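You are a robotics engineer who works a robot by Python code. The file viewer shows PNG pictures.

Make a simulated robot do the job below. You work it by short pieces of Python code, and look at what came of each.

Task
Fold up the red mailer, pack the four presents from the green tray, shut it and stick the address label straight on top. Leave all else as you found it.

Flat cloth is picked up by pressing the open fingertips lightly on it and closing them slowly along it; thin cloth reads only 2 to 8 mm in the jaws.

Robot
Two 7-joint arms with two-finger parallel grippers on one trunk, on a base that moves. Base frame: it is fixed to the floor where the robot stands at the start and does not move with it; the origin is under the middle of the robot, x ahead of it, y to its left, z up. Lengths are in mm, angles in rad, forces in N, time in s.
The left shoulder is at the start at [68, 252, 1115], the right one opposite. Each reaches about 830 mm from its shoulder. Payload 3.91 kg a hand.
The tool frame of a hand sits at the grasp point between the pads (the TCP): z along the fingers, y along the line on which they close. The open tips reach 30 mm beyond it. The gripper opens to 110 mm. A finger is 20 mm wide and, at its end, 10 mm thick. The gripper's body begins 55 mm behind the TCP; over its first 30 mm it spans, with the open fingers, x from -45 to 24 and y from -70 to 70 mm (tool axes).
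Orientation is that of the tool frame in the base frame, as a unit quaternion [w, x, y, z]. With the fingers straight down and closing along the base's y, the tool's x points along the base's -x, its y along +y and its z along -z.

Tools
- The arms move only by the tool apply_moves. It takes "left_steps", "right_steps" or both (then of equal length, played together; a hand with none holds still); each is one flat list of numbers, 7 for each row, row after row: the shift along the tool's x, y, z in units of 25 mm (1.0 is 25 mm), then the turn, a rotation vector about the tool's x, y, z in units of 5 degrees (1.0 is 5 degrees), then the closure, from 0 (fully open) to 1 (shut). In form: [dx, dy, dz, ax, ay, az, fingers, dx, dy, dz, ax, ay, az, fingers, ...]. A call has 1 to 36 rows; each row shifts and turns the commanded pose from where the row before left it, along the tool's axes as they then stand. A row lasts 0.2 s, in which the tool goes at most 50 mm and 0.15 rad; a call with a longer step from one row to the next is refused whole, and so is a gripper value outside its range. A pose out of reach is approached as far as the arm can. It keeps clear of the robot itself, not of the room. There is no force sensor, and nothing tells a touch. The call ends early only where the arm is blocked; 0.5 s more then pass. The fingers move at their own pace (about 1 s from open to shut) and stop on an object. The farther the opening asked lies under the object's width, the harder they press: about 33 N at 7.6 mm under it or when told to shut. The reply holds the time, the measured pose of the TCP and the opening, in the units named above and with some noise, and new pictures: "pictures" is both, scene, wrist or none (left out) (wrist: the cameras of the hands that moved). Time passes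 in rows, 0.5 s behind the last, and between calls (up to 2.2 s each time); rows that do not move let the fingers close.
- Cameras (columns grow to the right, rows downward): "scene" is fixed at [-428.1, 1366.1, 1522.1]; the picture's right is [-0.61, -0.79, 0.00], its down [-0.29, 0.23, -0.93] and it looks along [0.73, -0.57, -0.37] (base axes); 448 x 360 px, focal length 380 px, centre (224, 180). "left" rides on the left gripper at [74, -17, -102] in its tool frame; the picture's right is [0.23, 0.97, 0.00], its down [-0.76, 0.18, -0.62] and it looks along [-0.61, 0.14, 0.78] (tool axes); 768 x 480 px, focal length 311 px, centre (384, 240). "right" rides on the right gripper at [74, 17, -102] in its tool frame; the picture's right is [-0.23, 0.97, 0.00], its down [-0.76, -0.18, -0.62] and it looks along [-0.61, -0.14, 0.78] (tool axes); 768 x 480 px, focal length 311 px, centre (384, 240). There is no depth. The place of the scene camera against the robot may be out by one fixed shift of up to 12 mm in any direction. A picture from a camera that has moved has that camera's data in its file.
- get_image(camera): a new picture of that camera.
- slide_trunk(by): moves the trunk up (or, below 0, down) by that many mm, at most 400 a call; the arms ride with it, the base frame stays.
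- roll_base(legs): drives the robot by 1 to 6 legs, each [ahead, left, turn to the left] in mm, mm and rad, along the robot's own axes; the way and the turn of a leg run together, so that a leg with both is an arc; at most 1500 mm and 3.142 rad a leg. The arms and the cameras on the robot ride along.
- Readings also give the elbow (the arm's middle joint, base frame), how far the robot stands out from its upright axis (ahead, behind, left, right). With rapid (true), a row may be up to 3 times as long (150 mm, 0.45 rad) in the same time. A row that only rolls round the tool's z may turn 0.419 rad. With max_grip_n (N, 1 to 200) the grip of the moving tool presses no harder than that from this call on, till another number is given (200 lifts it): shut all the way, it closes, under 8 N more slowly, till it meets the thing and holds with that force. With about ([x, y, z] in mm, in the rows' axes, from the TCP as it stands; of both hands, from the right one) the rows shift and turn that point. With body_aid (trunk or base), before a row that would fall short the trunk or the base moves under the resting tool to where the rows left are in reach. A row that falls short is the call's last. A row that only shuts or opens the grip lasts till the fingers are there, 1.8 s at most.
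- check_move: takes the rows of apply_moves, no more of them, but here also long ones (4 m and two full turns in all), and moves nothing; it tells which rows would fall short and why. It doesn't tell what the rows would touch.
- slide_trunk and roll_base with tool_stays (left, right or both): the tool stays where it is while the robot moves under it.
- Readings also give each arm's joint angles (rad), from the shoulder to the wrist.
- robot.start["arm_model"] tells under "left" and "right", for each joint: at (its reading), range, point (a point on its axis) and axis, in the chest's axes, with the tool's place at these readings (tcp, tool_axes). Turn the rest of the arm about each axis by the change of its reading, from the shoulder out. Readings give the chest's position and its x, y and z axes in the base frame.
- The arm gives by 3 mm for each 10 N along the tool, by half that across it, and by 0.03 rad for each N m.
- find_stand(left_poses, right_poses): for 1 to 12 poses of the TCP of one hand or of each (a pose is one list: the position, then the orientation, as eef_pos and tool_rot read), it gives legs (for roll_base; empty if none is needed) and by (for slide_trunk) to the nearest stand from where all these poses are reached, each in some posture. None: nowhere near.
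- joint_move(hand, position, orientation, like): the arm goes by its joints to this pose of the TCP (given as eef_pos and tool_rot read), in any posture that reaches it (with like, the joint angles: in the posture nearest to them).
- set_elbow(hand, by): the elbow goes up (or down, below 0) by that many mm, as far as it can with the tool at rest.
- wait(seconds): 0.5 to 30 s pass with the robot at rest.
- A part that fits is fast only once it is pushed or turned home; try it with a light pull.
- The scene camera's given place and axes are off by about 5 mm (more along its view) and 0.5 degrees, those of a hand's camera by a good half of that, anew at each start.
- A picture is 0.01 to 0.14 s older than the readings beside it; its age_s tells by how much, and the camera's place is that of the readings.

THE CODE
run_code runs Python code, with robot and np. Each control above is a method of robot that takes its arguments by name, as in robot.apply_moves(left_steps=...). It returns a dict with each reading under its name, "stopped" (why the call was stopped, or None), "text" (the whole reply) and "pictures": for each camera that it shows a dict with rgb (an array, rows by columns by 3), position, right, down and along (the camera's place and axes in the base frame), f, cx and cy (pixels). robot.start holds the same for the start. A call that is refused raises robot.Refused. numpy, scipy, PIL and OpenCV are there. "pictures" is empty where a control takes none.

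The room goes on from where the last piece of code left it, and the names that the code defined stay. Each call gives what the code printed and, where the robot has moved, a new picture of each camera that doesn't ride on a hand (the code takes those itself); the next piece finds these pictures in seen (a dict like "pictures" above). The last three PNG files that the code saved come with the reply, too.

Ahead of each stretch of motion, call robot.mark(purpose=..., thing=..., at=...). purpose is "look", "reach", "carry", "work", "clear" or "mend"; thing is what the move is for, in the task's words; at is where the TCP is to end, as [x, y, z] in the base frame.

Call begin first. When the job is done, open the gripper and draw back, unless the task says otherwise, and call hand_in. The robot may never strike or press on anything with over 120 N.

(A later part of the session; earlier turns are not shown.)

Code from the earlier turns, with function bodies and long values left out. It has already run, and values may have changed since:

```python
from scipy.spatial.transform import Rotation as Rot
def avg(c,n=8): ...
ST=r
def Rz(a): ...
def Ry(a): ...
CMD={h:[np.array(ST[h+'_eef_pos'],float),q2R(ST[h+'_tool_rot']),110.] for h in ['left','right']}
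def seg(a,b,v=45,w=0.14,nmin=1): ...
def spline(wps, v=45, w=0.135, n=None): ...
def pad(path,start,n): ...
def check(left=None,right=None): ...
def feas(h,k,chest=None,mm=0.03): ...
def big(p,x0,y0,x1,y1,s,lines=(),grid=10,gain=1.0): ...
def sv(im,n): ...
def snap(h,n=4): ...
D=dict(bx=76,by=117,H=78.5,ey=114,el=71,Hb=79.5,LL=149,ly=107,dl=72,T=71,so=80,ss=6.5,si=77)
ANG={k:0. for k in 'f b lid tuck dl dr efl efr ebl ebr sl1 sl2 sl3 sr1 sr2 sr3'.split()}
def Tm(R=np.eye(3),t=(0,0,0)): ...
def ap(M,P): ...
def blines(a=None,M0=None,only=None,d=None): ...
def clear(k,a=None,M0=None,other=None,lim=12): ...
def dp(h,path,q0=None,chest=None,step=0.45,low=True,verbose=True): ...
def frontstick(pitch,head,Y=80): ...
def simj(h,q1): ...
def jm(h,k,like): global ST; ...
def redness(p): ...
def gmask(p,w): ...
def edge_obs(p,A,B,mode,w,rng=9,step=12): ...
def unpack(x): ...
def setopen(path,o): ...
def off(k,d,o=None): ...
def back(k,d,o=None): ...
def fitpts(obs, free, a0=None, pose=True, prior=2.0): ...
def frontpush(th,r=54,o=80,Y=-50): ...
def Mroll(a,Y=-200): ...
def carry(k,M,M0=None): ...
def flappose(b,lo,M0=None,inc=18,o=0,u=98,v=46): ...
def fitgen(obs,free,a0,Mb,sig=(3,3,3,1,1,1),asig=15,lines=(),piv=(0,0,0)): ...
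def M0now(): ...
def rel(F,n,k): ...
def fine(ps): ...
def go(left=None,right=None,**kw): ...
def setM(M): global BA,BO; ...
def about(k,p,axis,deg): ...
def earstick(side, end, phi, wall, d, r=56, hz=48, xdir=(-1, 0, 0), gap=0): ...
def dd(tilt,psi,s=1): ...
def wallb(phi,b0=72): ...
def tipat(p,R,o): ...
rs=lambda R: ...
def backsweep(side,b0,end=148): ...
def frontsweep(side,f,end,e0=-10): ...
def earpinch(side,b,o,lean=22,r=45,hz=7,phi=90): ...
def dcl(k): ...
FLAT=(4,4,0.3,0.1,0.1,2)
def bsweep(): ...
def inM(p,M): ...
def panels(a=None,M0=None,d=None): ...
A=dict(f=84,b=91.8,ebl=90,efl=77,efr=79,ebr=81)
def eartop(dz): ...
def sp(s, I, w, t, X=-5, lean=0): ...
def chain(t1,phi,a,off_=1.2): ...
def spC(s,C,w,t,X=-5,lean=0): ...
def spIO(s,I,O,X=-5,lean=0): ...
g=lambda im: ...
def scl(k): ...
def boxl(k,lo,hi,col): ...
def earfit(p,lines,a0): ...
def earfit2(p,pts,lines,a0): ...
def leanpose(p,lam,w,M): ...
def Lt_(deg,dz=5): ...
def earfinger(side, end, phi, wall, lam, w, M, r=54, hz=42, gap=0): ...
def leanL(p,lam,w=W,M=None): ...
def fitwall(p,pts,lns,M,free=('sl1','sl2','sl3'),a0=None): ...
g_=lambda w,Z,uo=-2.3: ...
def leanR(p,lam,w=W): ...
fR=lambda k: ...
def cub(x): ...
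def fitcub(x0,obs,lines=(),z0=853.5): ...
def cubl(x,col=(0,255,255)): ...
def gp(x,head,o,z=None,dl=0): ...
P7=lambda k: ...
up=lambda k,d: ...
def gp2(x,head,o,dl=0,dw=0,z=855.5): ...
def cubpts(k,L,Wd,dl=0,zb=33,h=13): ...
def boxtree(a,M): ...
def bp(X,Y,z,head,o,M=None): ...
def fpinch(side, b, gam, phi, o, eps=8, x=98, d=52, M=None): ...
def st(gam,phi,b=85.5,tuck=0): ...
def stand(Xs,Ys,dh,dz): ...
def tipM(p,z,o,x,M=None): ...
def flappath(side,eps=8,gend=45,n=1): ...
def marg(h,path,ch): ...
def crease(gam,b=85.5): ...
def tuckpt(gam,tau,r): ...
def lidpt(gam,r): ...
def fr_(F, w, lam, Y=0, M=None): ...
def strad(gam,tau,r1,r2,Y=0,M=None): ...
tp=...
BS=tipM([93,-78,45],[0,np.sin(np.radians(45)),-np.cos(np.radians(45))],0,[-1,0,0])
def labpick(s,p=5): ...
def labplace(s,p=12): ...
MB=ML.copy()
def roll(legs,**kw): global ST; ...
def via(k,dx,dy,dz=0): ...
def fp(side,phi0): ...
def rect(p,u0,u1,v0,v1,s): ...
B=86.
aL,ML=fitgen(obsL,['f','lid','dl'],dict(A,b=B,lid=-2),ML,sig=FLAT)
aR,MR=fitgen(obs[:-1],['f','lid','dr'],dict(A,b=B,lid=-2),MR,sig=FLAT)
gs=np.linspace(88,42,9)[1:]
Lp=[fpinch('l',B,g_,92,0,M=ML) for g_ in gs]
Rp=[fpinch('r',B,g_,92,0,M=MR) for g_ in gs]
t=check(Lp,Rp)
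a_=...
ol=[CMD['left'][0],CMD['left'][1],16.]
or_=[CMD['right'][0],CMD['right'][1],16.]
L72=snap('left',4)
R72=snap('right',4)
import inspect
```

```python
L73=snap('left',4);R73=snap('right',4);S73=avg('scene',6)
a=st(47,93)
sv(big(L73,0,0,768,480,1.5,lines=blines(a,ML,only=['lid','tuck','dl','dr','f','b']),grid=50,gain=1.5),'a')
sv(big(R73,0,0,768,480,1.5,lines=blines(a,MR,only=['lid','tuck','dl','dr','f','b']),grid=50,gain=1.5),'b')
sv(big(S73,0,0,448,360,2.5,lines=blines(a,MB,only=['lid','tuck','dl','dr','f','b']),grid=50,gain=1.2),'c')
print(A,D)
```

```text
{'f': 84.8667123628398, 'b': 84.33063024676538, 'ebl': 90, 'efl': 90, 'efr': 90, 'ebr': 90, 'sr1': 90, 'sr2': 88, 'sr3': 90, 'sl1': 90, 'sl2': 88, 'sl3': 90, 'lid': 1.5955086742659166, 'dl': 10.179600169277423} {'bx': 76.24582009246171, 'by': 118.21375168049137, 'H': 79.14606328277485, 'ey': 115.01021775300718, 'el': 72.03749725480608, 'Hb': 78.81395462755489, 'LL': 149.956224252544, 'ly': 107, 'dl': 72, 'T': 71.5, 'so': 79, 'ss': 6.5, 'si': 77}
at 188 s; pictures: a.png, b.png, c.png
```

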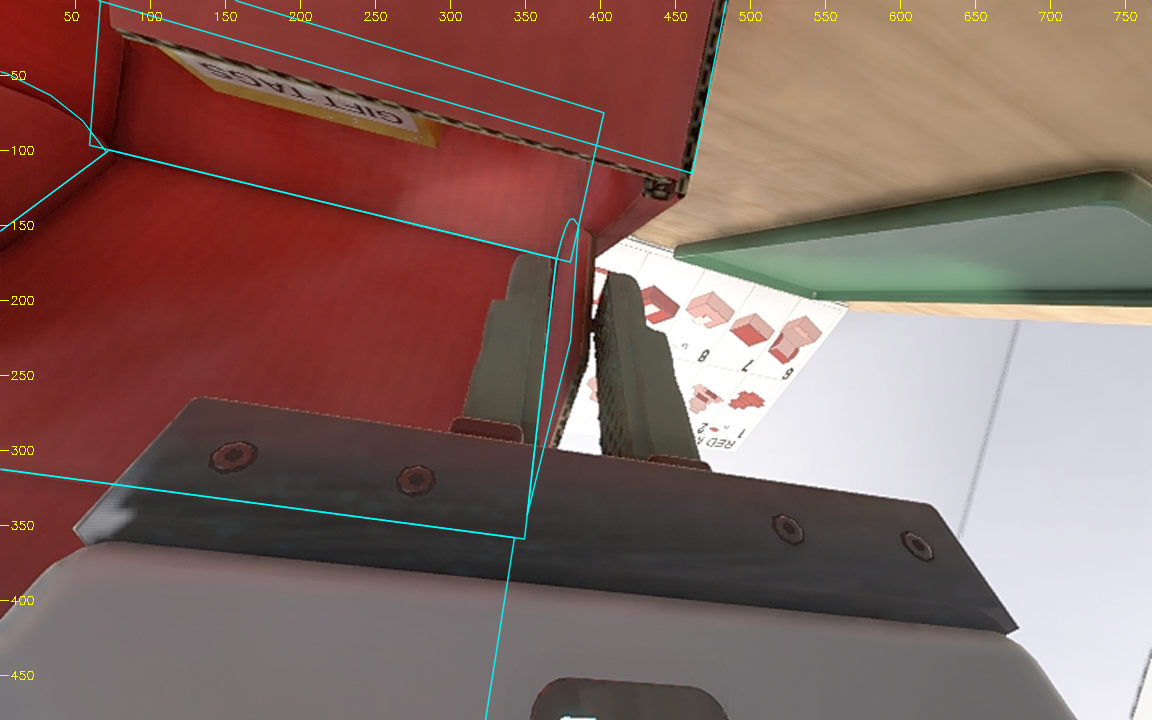

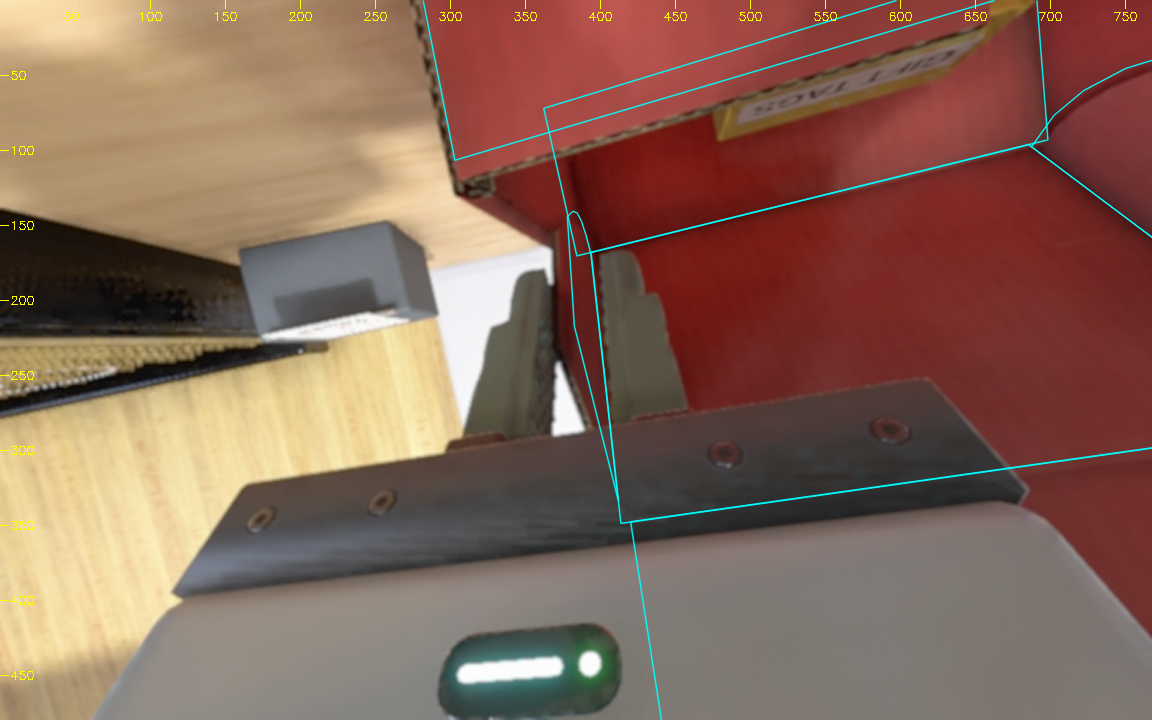

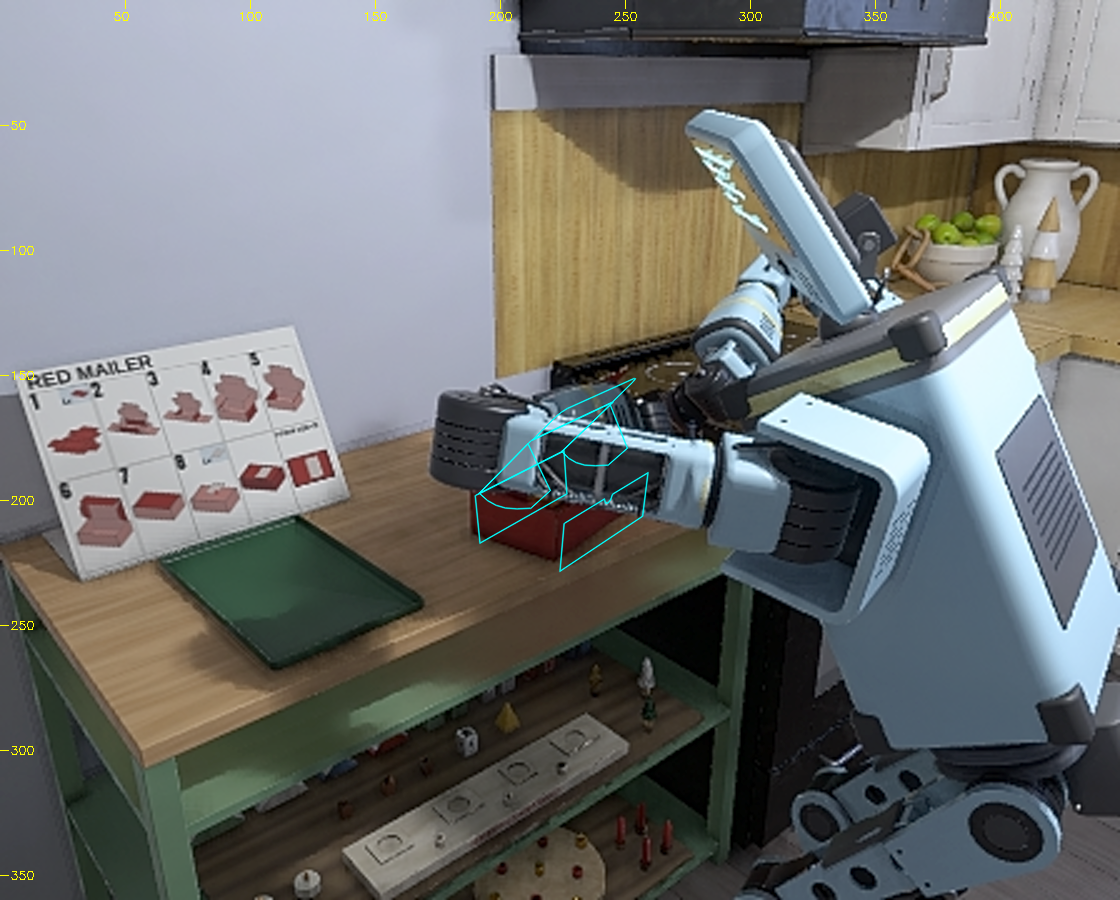

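```python
a=st(47,93)
sv(big(L73,380,60,500,180,7,lines=blines(a,ML,only=['f','sl2','sl1']),grid=10,gain=1.6),'a')
sv(big(R73,270,60,390,180,7,lines=blines(a,MR,only=['f','sr2','sr1']),grid=10,gain=1.6),'b')
sv(np.hstack([big(L73,40,0,160,120,5,lines=blines(a,ML,only=['f','b','lid']),grid=10,gain=1.8),big(R73,620,0,740,120,5,lines=blines(a,MR,only=['f','b','lid']),grid=10,gain=1.8)]),'c')
for c,M in ((L73,ML),(R73,MR)): print(ap(np.linalg.inv(M),c['position']).round(1))
```

```text
[-174.5   83.8  114.1]
[-178.1  -82.6  118.1]
at 188 s; pictures: a.png, b.png, c.png
```

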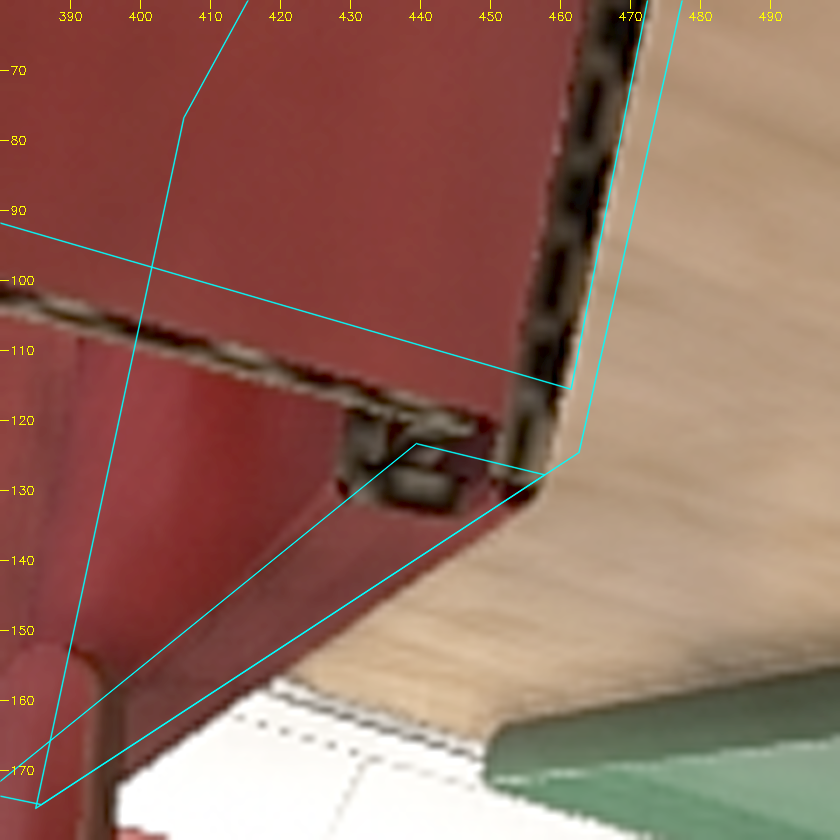

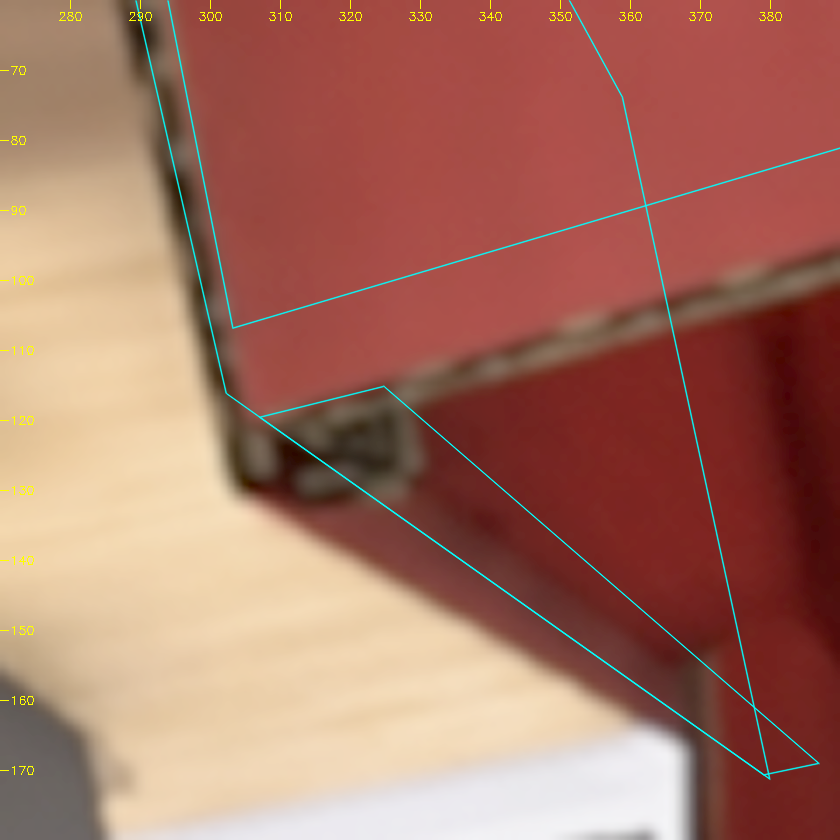

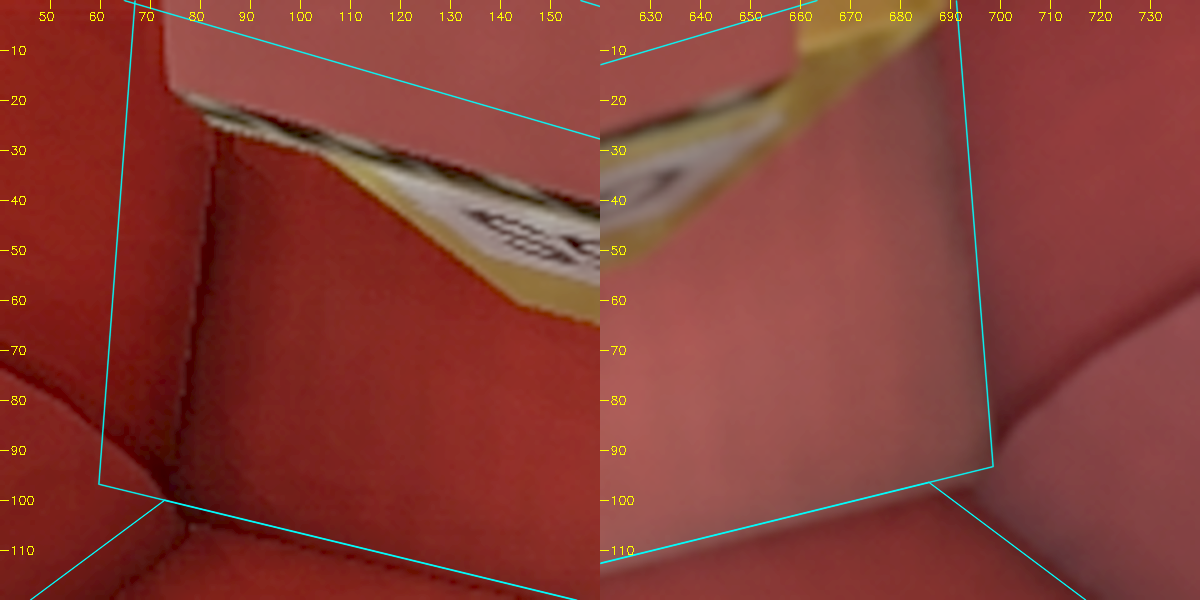

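```python
H_=D['H']
obsL=[(L73,'sl1',(-77,79),(453.5,131))]
linL=[(L73,'f',(-H_,-100),(-H_,100),uv) for uv in [(380,103),(420,114.5),(160,43),(100,26)]]+[(L73,'sl1',(-77,0),(-77,79),uv) for uv in [(466,70),(459,105)]]+[(L73,'sl1',(-77,79.5),(77,79.5),uv) for uv in [(418,155),(398,169)]]+[(L73,'lid',(0,-100),(0,100),uv) for uv in [(80,104),(140,117)]]
obsR=[(R73,'sr1',(-77,-79),(305,129))]
linR=[(R73,'f',(-H_,-100),(-H_,100),uv) for uv in [(330,114),(390,97),(620,28),(655,16.5)]]+[(R73,'sr1',(-77,0),(-77,-79),uv) for uv in [(291,70),(297,100)]]+[(R73,'sr1',(-77,-79.5),(77,-79.5),uv) for uv in [(361,162),(331,144)]]+[(R73,'lid',(0,-100),(0,100),uv) for uv in [(622,112),(690,97.5)]]
for sig in (FLAT,(4,4,3,1,2,2)):
    print(sig)
    aL,M1=fitgen(obsL,['f'],st(47,93),ML,sig=sig,lines=linL)
    aR,M2=fitgen(obsR,['f'],st(47,93),MR,sig=sig,lines=linR)
    a3,M3=fitgen(obsL+obsR,['f'],st(47,93),MB,sig=sig,lines=linL+linR)
sv(big(S73,170,160,270,240,10,grid=10,gain=1.4),'a')
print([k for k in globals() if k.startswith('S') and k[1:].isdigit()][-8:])
```

```text
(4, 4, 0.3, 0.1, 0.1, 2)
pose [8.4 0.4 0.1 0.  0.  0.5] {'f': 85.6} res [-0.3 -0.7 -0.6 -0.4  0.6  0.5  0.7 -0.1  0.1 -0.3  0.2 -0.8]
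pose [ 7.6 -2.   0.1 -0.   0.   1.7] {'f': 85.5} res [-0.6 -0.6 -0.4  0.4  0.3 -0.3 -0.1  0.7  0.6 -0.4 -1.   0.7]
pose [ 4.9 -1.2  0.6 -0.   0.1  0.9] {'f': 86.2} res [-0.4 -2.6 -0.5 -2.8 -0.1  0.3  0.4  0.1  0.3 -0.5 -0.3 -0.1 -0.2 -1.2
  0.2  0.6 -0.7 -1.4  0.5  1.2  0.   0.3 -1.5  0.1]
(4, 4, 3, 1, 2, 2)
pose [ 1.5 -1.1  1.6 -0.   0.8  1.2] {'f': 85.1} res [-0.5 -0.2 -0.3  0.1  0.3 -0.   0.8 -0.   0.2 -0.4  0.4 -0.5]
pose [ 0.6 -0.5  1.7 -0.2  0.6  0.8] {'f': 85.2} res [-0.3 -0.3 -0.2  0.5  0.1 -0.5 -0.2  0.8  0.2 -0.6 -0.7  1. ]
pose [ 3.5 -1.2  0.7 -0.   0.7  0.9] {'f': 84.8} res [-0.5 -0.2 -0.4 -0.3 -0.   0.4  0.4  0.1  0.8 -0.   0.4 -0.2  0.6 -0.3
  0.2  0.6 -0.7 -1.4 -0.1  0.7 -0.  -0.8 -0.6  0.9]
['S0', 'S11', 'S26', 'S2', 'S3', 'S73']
at 188 s; pictures: a.png
```

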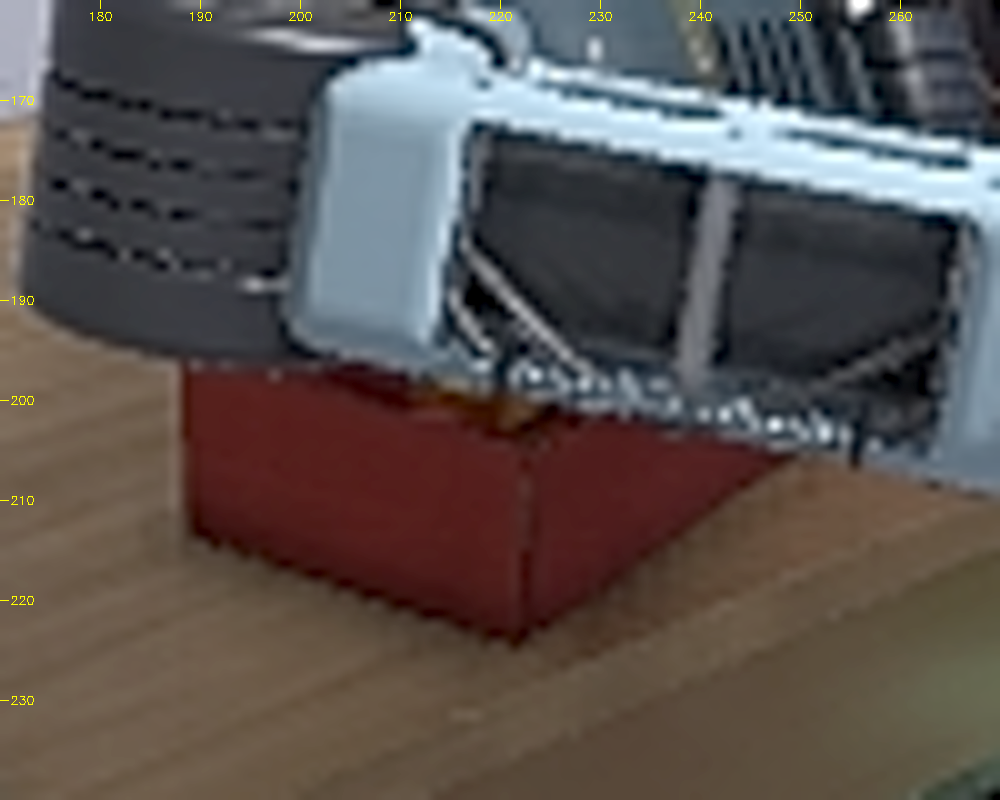

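```python
MB0,ML0,MR0=MB.copy(),ML.copy(),MR.copy()
sh=Tm(Rz(0.9),(5,-1,0))
MB,ML,MR=MB0@sh,ML0@sh,MR0@sh
print(np.degrees(np.arctan2(MB[1,0],MB[0,0])),MB[:3,3])
def boxk(k,M=None):
    M=MB if M is None else M
    return ap(np.linalg.inv(M),k[0]+30*k[1][:,2]).round(1),(M[:3,:3].T@k[1][:,2]).round(2),(M[:3,:3].T@k[1][:,0]).round(2),round(k[2],1)
print(boxk(CMD['left']),boxk(CMD['right']))
YL=-55
def vert(gam,tau,r,w=50,lam=0,Y=None,M=None):
    # front finger touches the tuck at r; picks the corner of the tip that touches
    Y=YL if Y is None else Y
    F=tuckpt(gam,tau,r);l=np.radians(lam);s=(gam-tau)+lam
    t=np.clip((s+8)/16,0,1)*9
    return fr_(F+t*np.array([np.cos(l),np.sin(l)]),w,lam,Y,M)
def bstop(X=94,Y=-62,Z=66,M=None): return tipM([X,Y,Z],[-0.06,0.707,-0.707],0,[-1,0,0],MR if M is None else M)
T=[vert(47,0,62),vert(47,20,60),vert(45,40,56),vert(42,55,52,lam=8),strad(33,85,45,25,YL),strad(27,98,45,25,YL),strad(20,93,42,25,YL),tipM([-58,YL,80],[-0.14,0,-1],45,[0,1,0])]
for k in T: print(boxk(k),feas('left',k))
print(boxk(bstop()),feas('right',bstop()))
print(ST['left'].keys() if 'left' in ST else ST.keys())
```

```text
17.006844197277772 [644.4213802  527.86516329 851.15942688]
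(array([-29.5, 105.7, 105.5]), array([ 0.83, -0.01, -0.56]), array([-0.56, -0.02, -0.83]), np.float64(16.0)) (array([ -32.7, -103.3,  105.5]), array([ 0.83, -0.01, -0.56]), array([-0.56,  0.04, -0.83]), np.float64(16.0))
(array([-27.3, -55. , 234.4]), array([ 0.,  0., -1.]), array([ 0.,  1., -0.]), 50) d=595 psi 80..168 best m=0.29 psi=108 q=[ 2.51 -0.11 -1.65  0.97 -1.14  1.72  2.67] elb=[ 405.  664. 1249.]
(array([-38.8, -55. , 216.6]), array([ 0.,  0., -1.]), array([ 0.,  1., -0.]), 50) d=580 psi 76..164 best m=0.33 psi=108 q=[ 2.49 -0.07 -1.65  1.08  2.   -1.67 -0.41] elb=[ 405.  677. 1245.]
(array([-47.1, -55. , 190.7]), array([ 0.,  0., -1.]), array([ 0.,  1., -0.]), 50) d=566 psi 72..164 best m=0.35 psi=108 q=[ 2.47 -0.05 -1.67  1.17  1.98 -1.62 -0.36] elb=[ 408.  687. 1236.]
(array([-53.6, -55. , 172.1]), array([ 0.14,  0.  , -0.99]), array([ 0.,  1., -0.]), 50) d=533 psi 72..156 best m=0.41 psi=104 q=[ 2.41  0.01 -1.61  1.38  1.78 -1.57 -0.2 ] elb=[ 409.  706. 1223.]
(array([-46.9, -55. , 136.6]), array([ 0.4 ,  0.  , -0.92]), array([ 0.,  1., -0.]), 54.9) d=484 psi 68..156 best m=0.45 psi=100 q=[ 2.31  0.04 -1.59  1.63  1.39 -1.55  0.02] elb=[ 416.  721. 1190.]
(array([-47.8, -55. , 120.4]), array([ 0.64,  0.  , -0.77]), array([ 0.,  1., -0.]), 50.1) d=441 psi 68..156 best m=0.44 psi=104 q=[ 2.3   0.04 -1.69  1.82  1.09 -1.56  0.24] elb=[ 418.  719. 1185.]
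(array([-53.3, -55. , 106.2]), array([ 0.66,  0.  , -0.76]), array([ 0.,  1., -0.]), 49.4) d=434 psi 68..156 best m=0.43 psi=104 q=[ 2.28  0.03 -1.71  1.85  1.04 -1.57  0.29] elb=[ 420.  717. 1176.]
(array([-58., -55.,  80.]), array([-0.14, -0.  , -0.99]), array([ 0.,  1., -0.]), 45) d=563 psi 60..160 best m=0.36 psi=96 q=[ 2.18 -0.04 -1.62  1.19  1.83 -1.61 -0.34] elb=[ 428.  696. 1148.]
(array([ 93.5, -60.8,  65.9]), array([-0.06,  0.71, -0.71]), array([-1.  , -0.05,  0.04]), 0) d=597 psi -140..116 best m=0.72 psi=80 q=[ 1.92  0.41 -1.38  0.94  2.12 -1.29  0.38] elb=[ 579.  150. 1071.]
dict_keys(['stopped', 'text', 'clock', 'left_eef_pos', 'left_tool_rot', 'left_opening', 'left_joint angles', 'left_elbow', 'right_eef_pos', 'right_tool_rot', 'right_opening', 'right_joint angles', 'right_elbow', 'trunk travel left (down, up)', 'robot x, y, heading', 'stands out', 'chest position', 'chest axes', 'pictures', "left joints allow a turn about the tool's z of", "right joints allow a turn about the tool's z of"])
at 188 s; pictures: none, as the robot has not moved
```

```python
aN=st(47,93)
kL=CMD['left'];kR=CMD['right']
def slerpk(a,b,t): return a[1]@Rot.from_rotvec(Rot.from_matrix(a[1].T@b[1]).as_rotvec()*t).as_matrix()
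def attip(p,R,o,M=None): return [ap(MB if M is None else M,p)-30*R[:,2],R,o]
L1=back(kL,48);R1=back(kR,48)
Lpre=attip([-27,YL+5,268],T[0][1],50)
L2=attip([-80,140,150],slerpk(kL,T[0],0.12),20)
L3=attip([-72,152,215],slerpk(kL,T[0],0.45),30)
L4=attip([-45,110,270],slerpk(kL,T[0],0.8),42)
PL=seg(kL,L1,v=25)+spline([L1,L2,L3,L4,Lpre],v=42)
BSK=bstop()
Rpre=attip([112,-85,92],BSK[1],0)
R2=attip([-78,-145,138],slerpk(kR,BSK,0.1),14)
R3=attip([-15,-185,135],slerpk(kR,BSK,0.5),8)
R4=attip([75,-150,120],slerpk(kR,BSK,0.9),2)
PR=seg(kR,R1,v=25)+spline([R1,R2,R3,R4,Rpre],v=42)
n=max(len(PL),len(PR));print(len(PL),len(PR))
for i,(l,r) in enumerate(zip(pad(PL,kL,n),pad(PR,kR,n))):
    print(i,boxk(l)[0],clear(l,aN,MB,other=r,lim=20),'|',boxk(r)[0],clear(r,aN,MB,lim=20))
dp('left',PL+seg(Lpre,T[0])+spline(T),np.array(ST['left_joint angles']));dp('right',PR+seg(Rpre,BSK),np.array(ST['right_joint angles']))
check(PL,PR)
```

```text
17 13
0 [-49.4 106.  119. ] dl/fing 5, other 68 | [ -52.6 -103.   118.9] dr/fing 8
1 [-69.3 106.3 132.4] other 67 | [ -72.5 -102.7  132.3] 
2 [-78.  131.1 142.7] other 140 | [ -78.5 -140.3  137.7] 
3 [-79.6 142.2 154.6] other 175 | [ -71.  -155.7  137.2] 
4 [-78.1 147.1 168.7] other 202 | [ -55.7 -167.9  136.4] 
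5 [-76.1 150.5 184. ] other 227 | [ -36.5 -177.9  135.6] 
6 [-74.1 152.2 199.4] other 250 | [ -16.9 -184.6  135. ] 
7 [-72.2 152.1 213.4] other 270 | [   4.3 -185.4  133.7] 
8 [-69.6 149.3 227.4] other 286 | [  29.8 -179.   130.3] 
9 [-64.7 142.8 242.9] other 295 | [  54.8 -166.8  125.6] 
10 [-58.4 133.4 257. ] other 292 | [  74.9 -150.1  120. ] 
11 [-51.3 121.7 267. ] other 273 | [  96.1 -119.   106.9] 
12 [-43.7 107.3 270. ] other 240 | [112. -85.  92.] 
13 [-36.2  70.6 269.6] other 202 | [112. -85.  92.] 
14 [-32.4  30.6 269.2] other 167 | [112. -85.  92.] 
15 [-29.6  -9.7 268.7] other 136 | [112. -85.  92.] 
16 [-27. -50. 268.] other 111 | [112. -85.  92.] 
left jumps 0 min margin 0.03 at 2 psi 92..112 q0 [ 2.22  0.52 -1.78  2.36  0.62 -1.66  1.89] qN [ 2.15 -0.04 -1.56  1.19  1.77 -1.65 -0.33] elb [ 347.  864. 1150.] [ 429.  697. 1137.]
right row 2 no posture d=252
right hand would fall short: row 3 (row 3: joint 4 at its end (1 is at the shoulder); short by 8.0 mm and 0.017 rad; another posture of the arm reaches the last pose; with body_aid the robot looks for a place from which the rows are in reach)
at 188 s; pictures: scene
```

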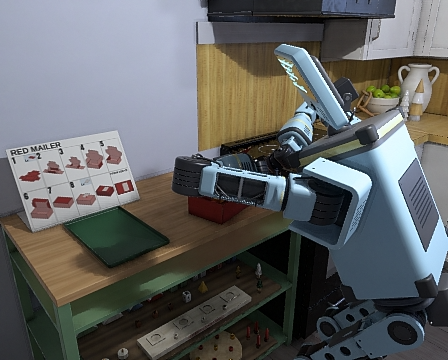

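```python
def ori(k,yaw,pitch):
    return MB[:3,:3]@Rz(yaw)@Ry(pitch)@MB[:3,:3].T@k[1]
print(Ry(10)@[1,0,0])
R1=back(kR,44)
R2=attip([-66,-140,124],ori(kR,-6,7),14)
R3=attip([-20,-178,128],slerpk(R2,BSK,0.33),8)
R4=attip([70,-160,120],slerpk(R2,BSK,0.82),2)
PR=seg(kR,R1,v=25)+spline([R1,R2,R3,R4,Rpre],v=42)
L1=back(kL,44)
L2=attip([-66,143,130],ori(kL,4,9),20)
L3=attip([-62,158,205],slerpk(L2,T[0],0.4),30)
L4=attip([-42,115,268],slerpk(L2,T[0],0.8),42)
PL=seg(kL,L1,v=25)+spline([L1,L2,L3,L4,Lpre],v=42)
n=max(len(PL),len(PR));print(len(PL),len(PR))
for i,(l,r) in enumerate(zip(pad(PL,kL,n),pad(PR,kR,n))):
    print(i,boxk(l)[0],clear(l,aN,MB,other=r,lim=25),'|',boxk(r)[0],clear(r,aN,MB,lim=25))
dp('left',PL+seg(Lpre,T[0])+spline(T),np.array(ST['left_joint angles']));dp('right',PR+seg(Rpre,BSK),np.array(ST['right_joint angles']))
check(PL,PR)
```

```text
[ 0.98480775  0.         -0.17364818]
19 13
0 [-47.8 106.  117.8] dl/fing 5, other 68 | [ -50.9 -103.   117.8] dr/fing 8
1 [-66.  106.2 130.1] dl/fing 20, other 67 | [ -69.2 -102.8  130.1] dr/fing 23
2 [-66.  137.4 129.6] dl/fing 22, other 118 | [ -67.4 -135.2  124.6] dr/fing 21
3 [-65.  147.  133.6] other 155 | [ -57.1 -153.   123.9] tuck/BODY 20
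4 [-63.8 151.7 144. ] other 187 | [ -41.8 -167.6  126.3] tuck/BODY 10
5 [-62.9 155.2 158.6] other 210 | [ -24.2 -177.   128.1] 
6 [-62.3 157.4 175.1] other 228 | [  -5.2 -179.6  127.2] 
7 [-62.  158.3 191.4] other 247 | [  16.2 -178.9  125.8] 
8 [-62.  158.  205.2] other 266 | [  38.1 -175.   123.9] 
9 [-61.2 155.6 218.7] other 284 | [  58.  -167.6  121.8] 
10 [-58.6 150.4 233.5] other 297 | [  75.8 -154.1  118.1] 
11 [-54.9 142.9 247.8] tuck/fing 24, other 285 | [  95.8 -120.5  105.5] b/fing 24, lid/fing 25, dr/fing 25, sr1/fing 24
12 [-50.2 133.5 259.5] other 269 | [112. -85.  92.] b/fing 21, lid/fing 21
13 [-45.2 122.5 266.7] other 256 | [112. -85.  92.] b/fing 21, lid/fing 21
14 [-39.1 105.2 267.9] other 235 | [112. -85.  92.] b/fing 21, lid/fing 21
15 [-34.3  67.  267.9] tuck/fing 24, other 197 | [112. -85.  92.] b/fing 21, lid/fing 21
16 [-31.6  28.  267.9] other 164 | [112. -85.  92.] b/fing 21, lid/fing 21
17 [-29.3 -11.  267.9] other 135 | [112. -85.  92.] b/fing 21, lid/fing 21
18 [-27. -50. 268.] other 111 | [112. -85.  92.] b/fing 21, lid/fing 21
left jumps 0 min margin 0.11 at 1 psi 92..112 q0 [ 2.22  0.52 -1.78  2.35  0.62 -1.65  1.88] qN [ 2.15 -0.04 -1.56  1.19  1.77 -1.65 -0.33] elb [ 347.  864. 1150.] [ 429.  697. 1137.]
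right jumps 0 min margin 0.06 at 1 psi 76..116 q0 [ 2.5   0.52 -2.07  2.4   0.69 -1.48  2.1 ] qN [ 1.89  0.4  -1.31  0.94  2.06 -1.32  0.4 ] elb [ 557.  106. 1225.] [ 578.  151. 1063.]
every row is in reach
at 188 s; pictures: scene
```

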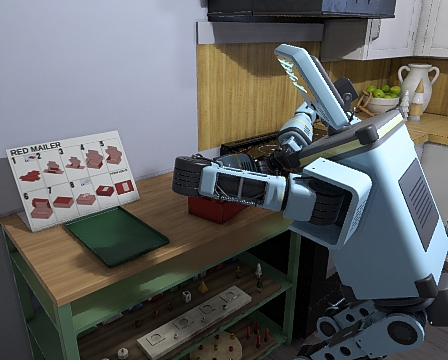

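```python
robot.mark(purpose='clear',thing='red mailer dust flaps',at=[float(x) for x in L1[0]])
r=go(seg(kL,L1,v=25),seg(kR,R1,v=25))
L74=snap('left',4);R74=snap('right',4)
a=st(47,93)
sv(big(L74,0,0,768,480,1.5,lines=blines(a,ML,only=['lid','tuck','dl','dr','f','b','sl1']),grid=50,gain=1.5),'a')
sv(big(R74,0,0,768,480,1.5,lines=blines(a,MR,only=['lid','tuck','dl','dr','f','b','sr1']),grid=50,gain=1.5),'b')
```

```text
left [525.  602.8 995.1] err [-1.7 -0.2 -3.3] rot err [-0.  -0.1  0.2] open 16.6 q [ 2.28  0.5  -1.81  2.41  0.67 -1.69  1.96] elbow [348.5, 856.0, 1170.5]
right [586.3 404.1 996.3] err [ 1.5  1.8 -1.7] rot err [ 0.2 -0.  -0. ] open 16.6 q [ 2.56  0.5  -2.08  2.45  0.74 -1.5   2.15] elbow [550.8, 112.5, 1244.3]
t 188.5 chest [157.4, 395.3, 1122.6] stopped None
>> left joints allow a turn about the tool's z of: [5.585, -1.571]
>> right joints allow a turn about the tool's z of: [1.745, -5.411]
at 189 s; pictures: scene, a.png, b.png
```

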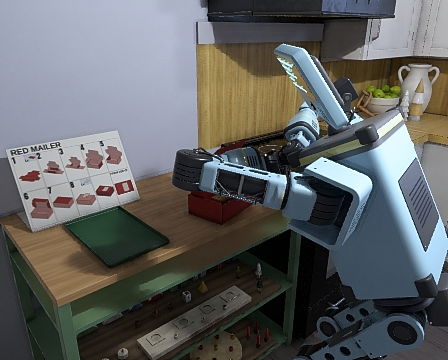

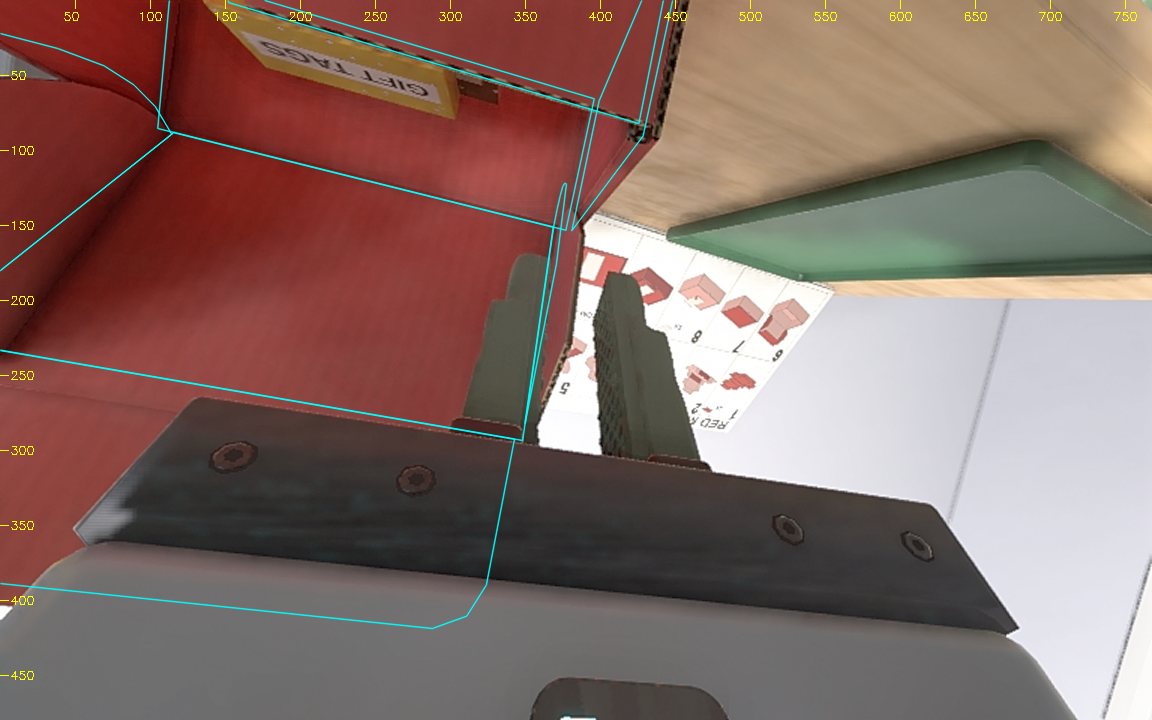

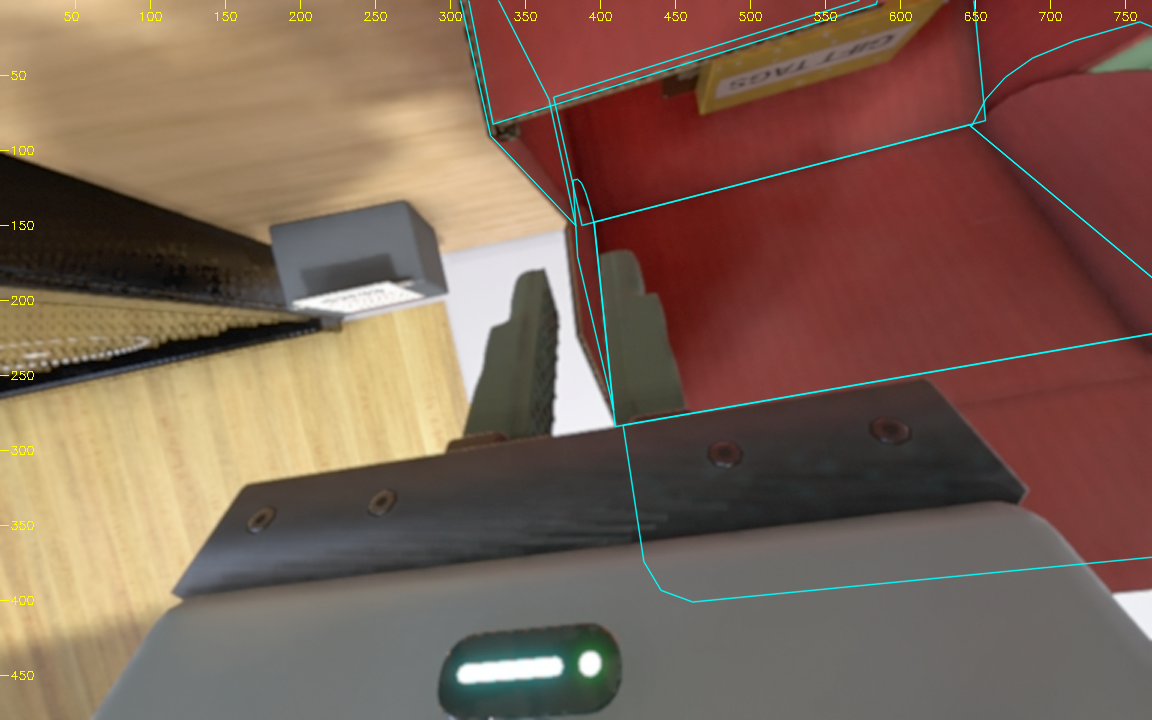

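```python
L75=snap('left',4);R75=snap('right',4)
print(robot.get_image(camera='left')['text'][:200])
d=np.abs(L75['rgb'].astype(int)-L74['rgb']).astype(np.uint8)
a=st(53,93)
sv(big(L75,0,0,768,480,1.5,lines=blines(a,ML,only=['lid','tuck','dl','dr','f','b','sl1']),grid=50,gain=1.5),'a')
sv(big(R75,0,0,768,480,1.5,lines=blines(a,MR,only=['lid','tuck','dl','dr','f','b','sr1']),grid=50,gain=1.5),'b')
sv(np.clip(d.astype(int)*6,0,255).astype(np.uint8),'c')
```

```text
taken
at 189 s; pictures: a.png, b.png, c.png
```

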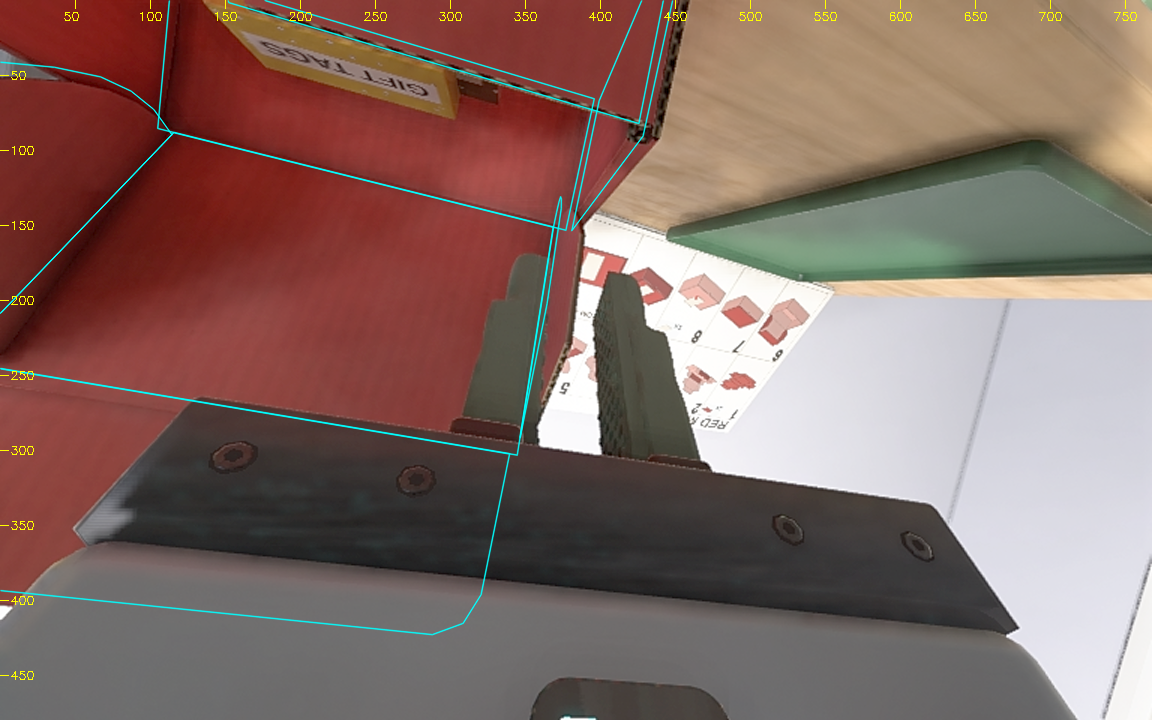

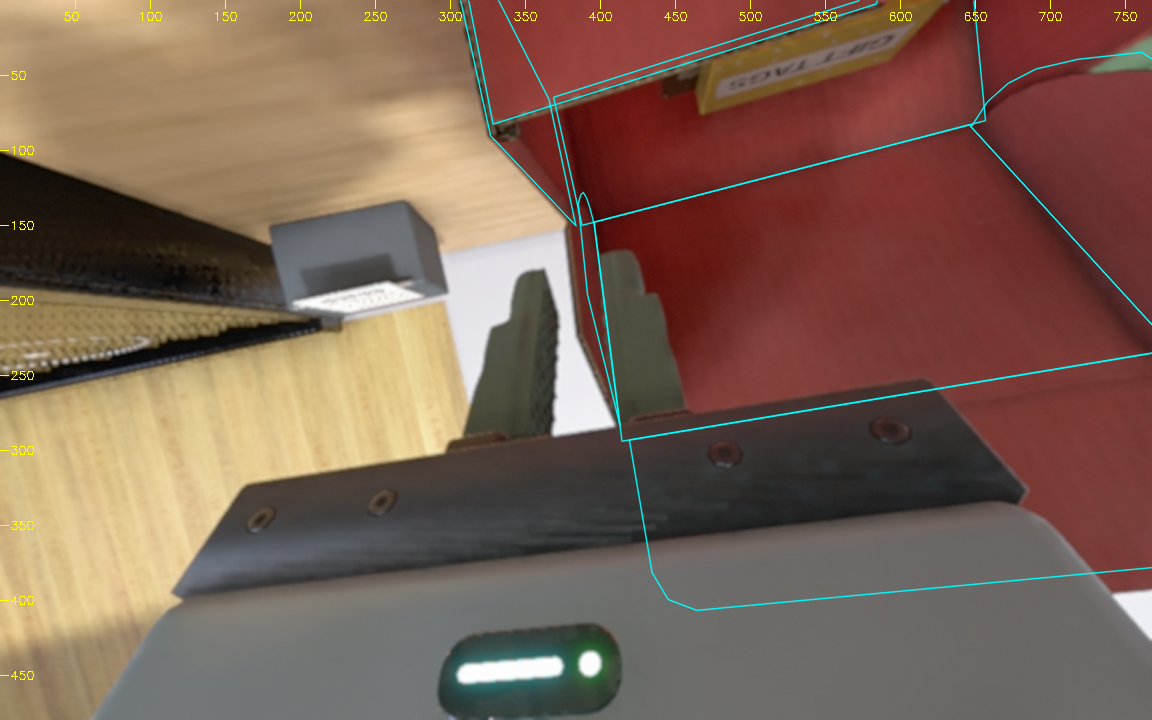

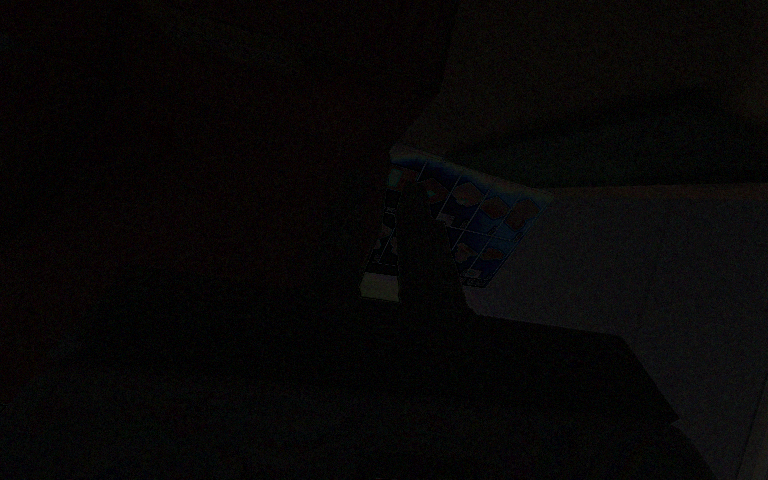

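```python
a=st(58.5,93)
on=['lid','tuck','dl','dr','f','sl1','sr1']
sv(np.hstack([big(L75,0,0,200,140,3.5,grid=20,gain=1.9),big(L75,340,40,480,180,3.5,grid=20,gain=1.9)]),'a')
sv(np.hstack([big(R75,290,40,430,180,3.5,grid=20,gain=1.9),big(R75,568,0,768,140,3.5,grid=20,gain=1.9)]),'b')
sv(np.hstack([big(L75,0,210,150,420,3.5,grid=20,gain=1.9,lines=blines(a,ML,only=on)),big(R75,618,210,768,420,3.5,grid=20,gain=1.9,lines=blines(a,MR,only=on))]),'c')
```

```text
at 189 s; pictures: a.png, b.png, c.png
```

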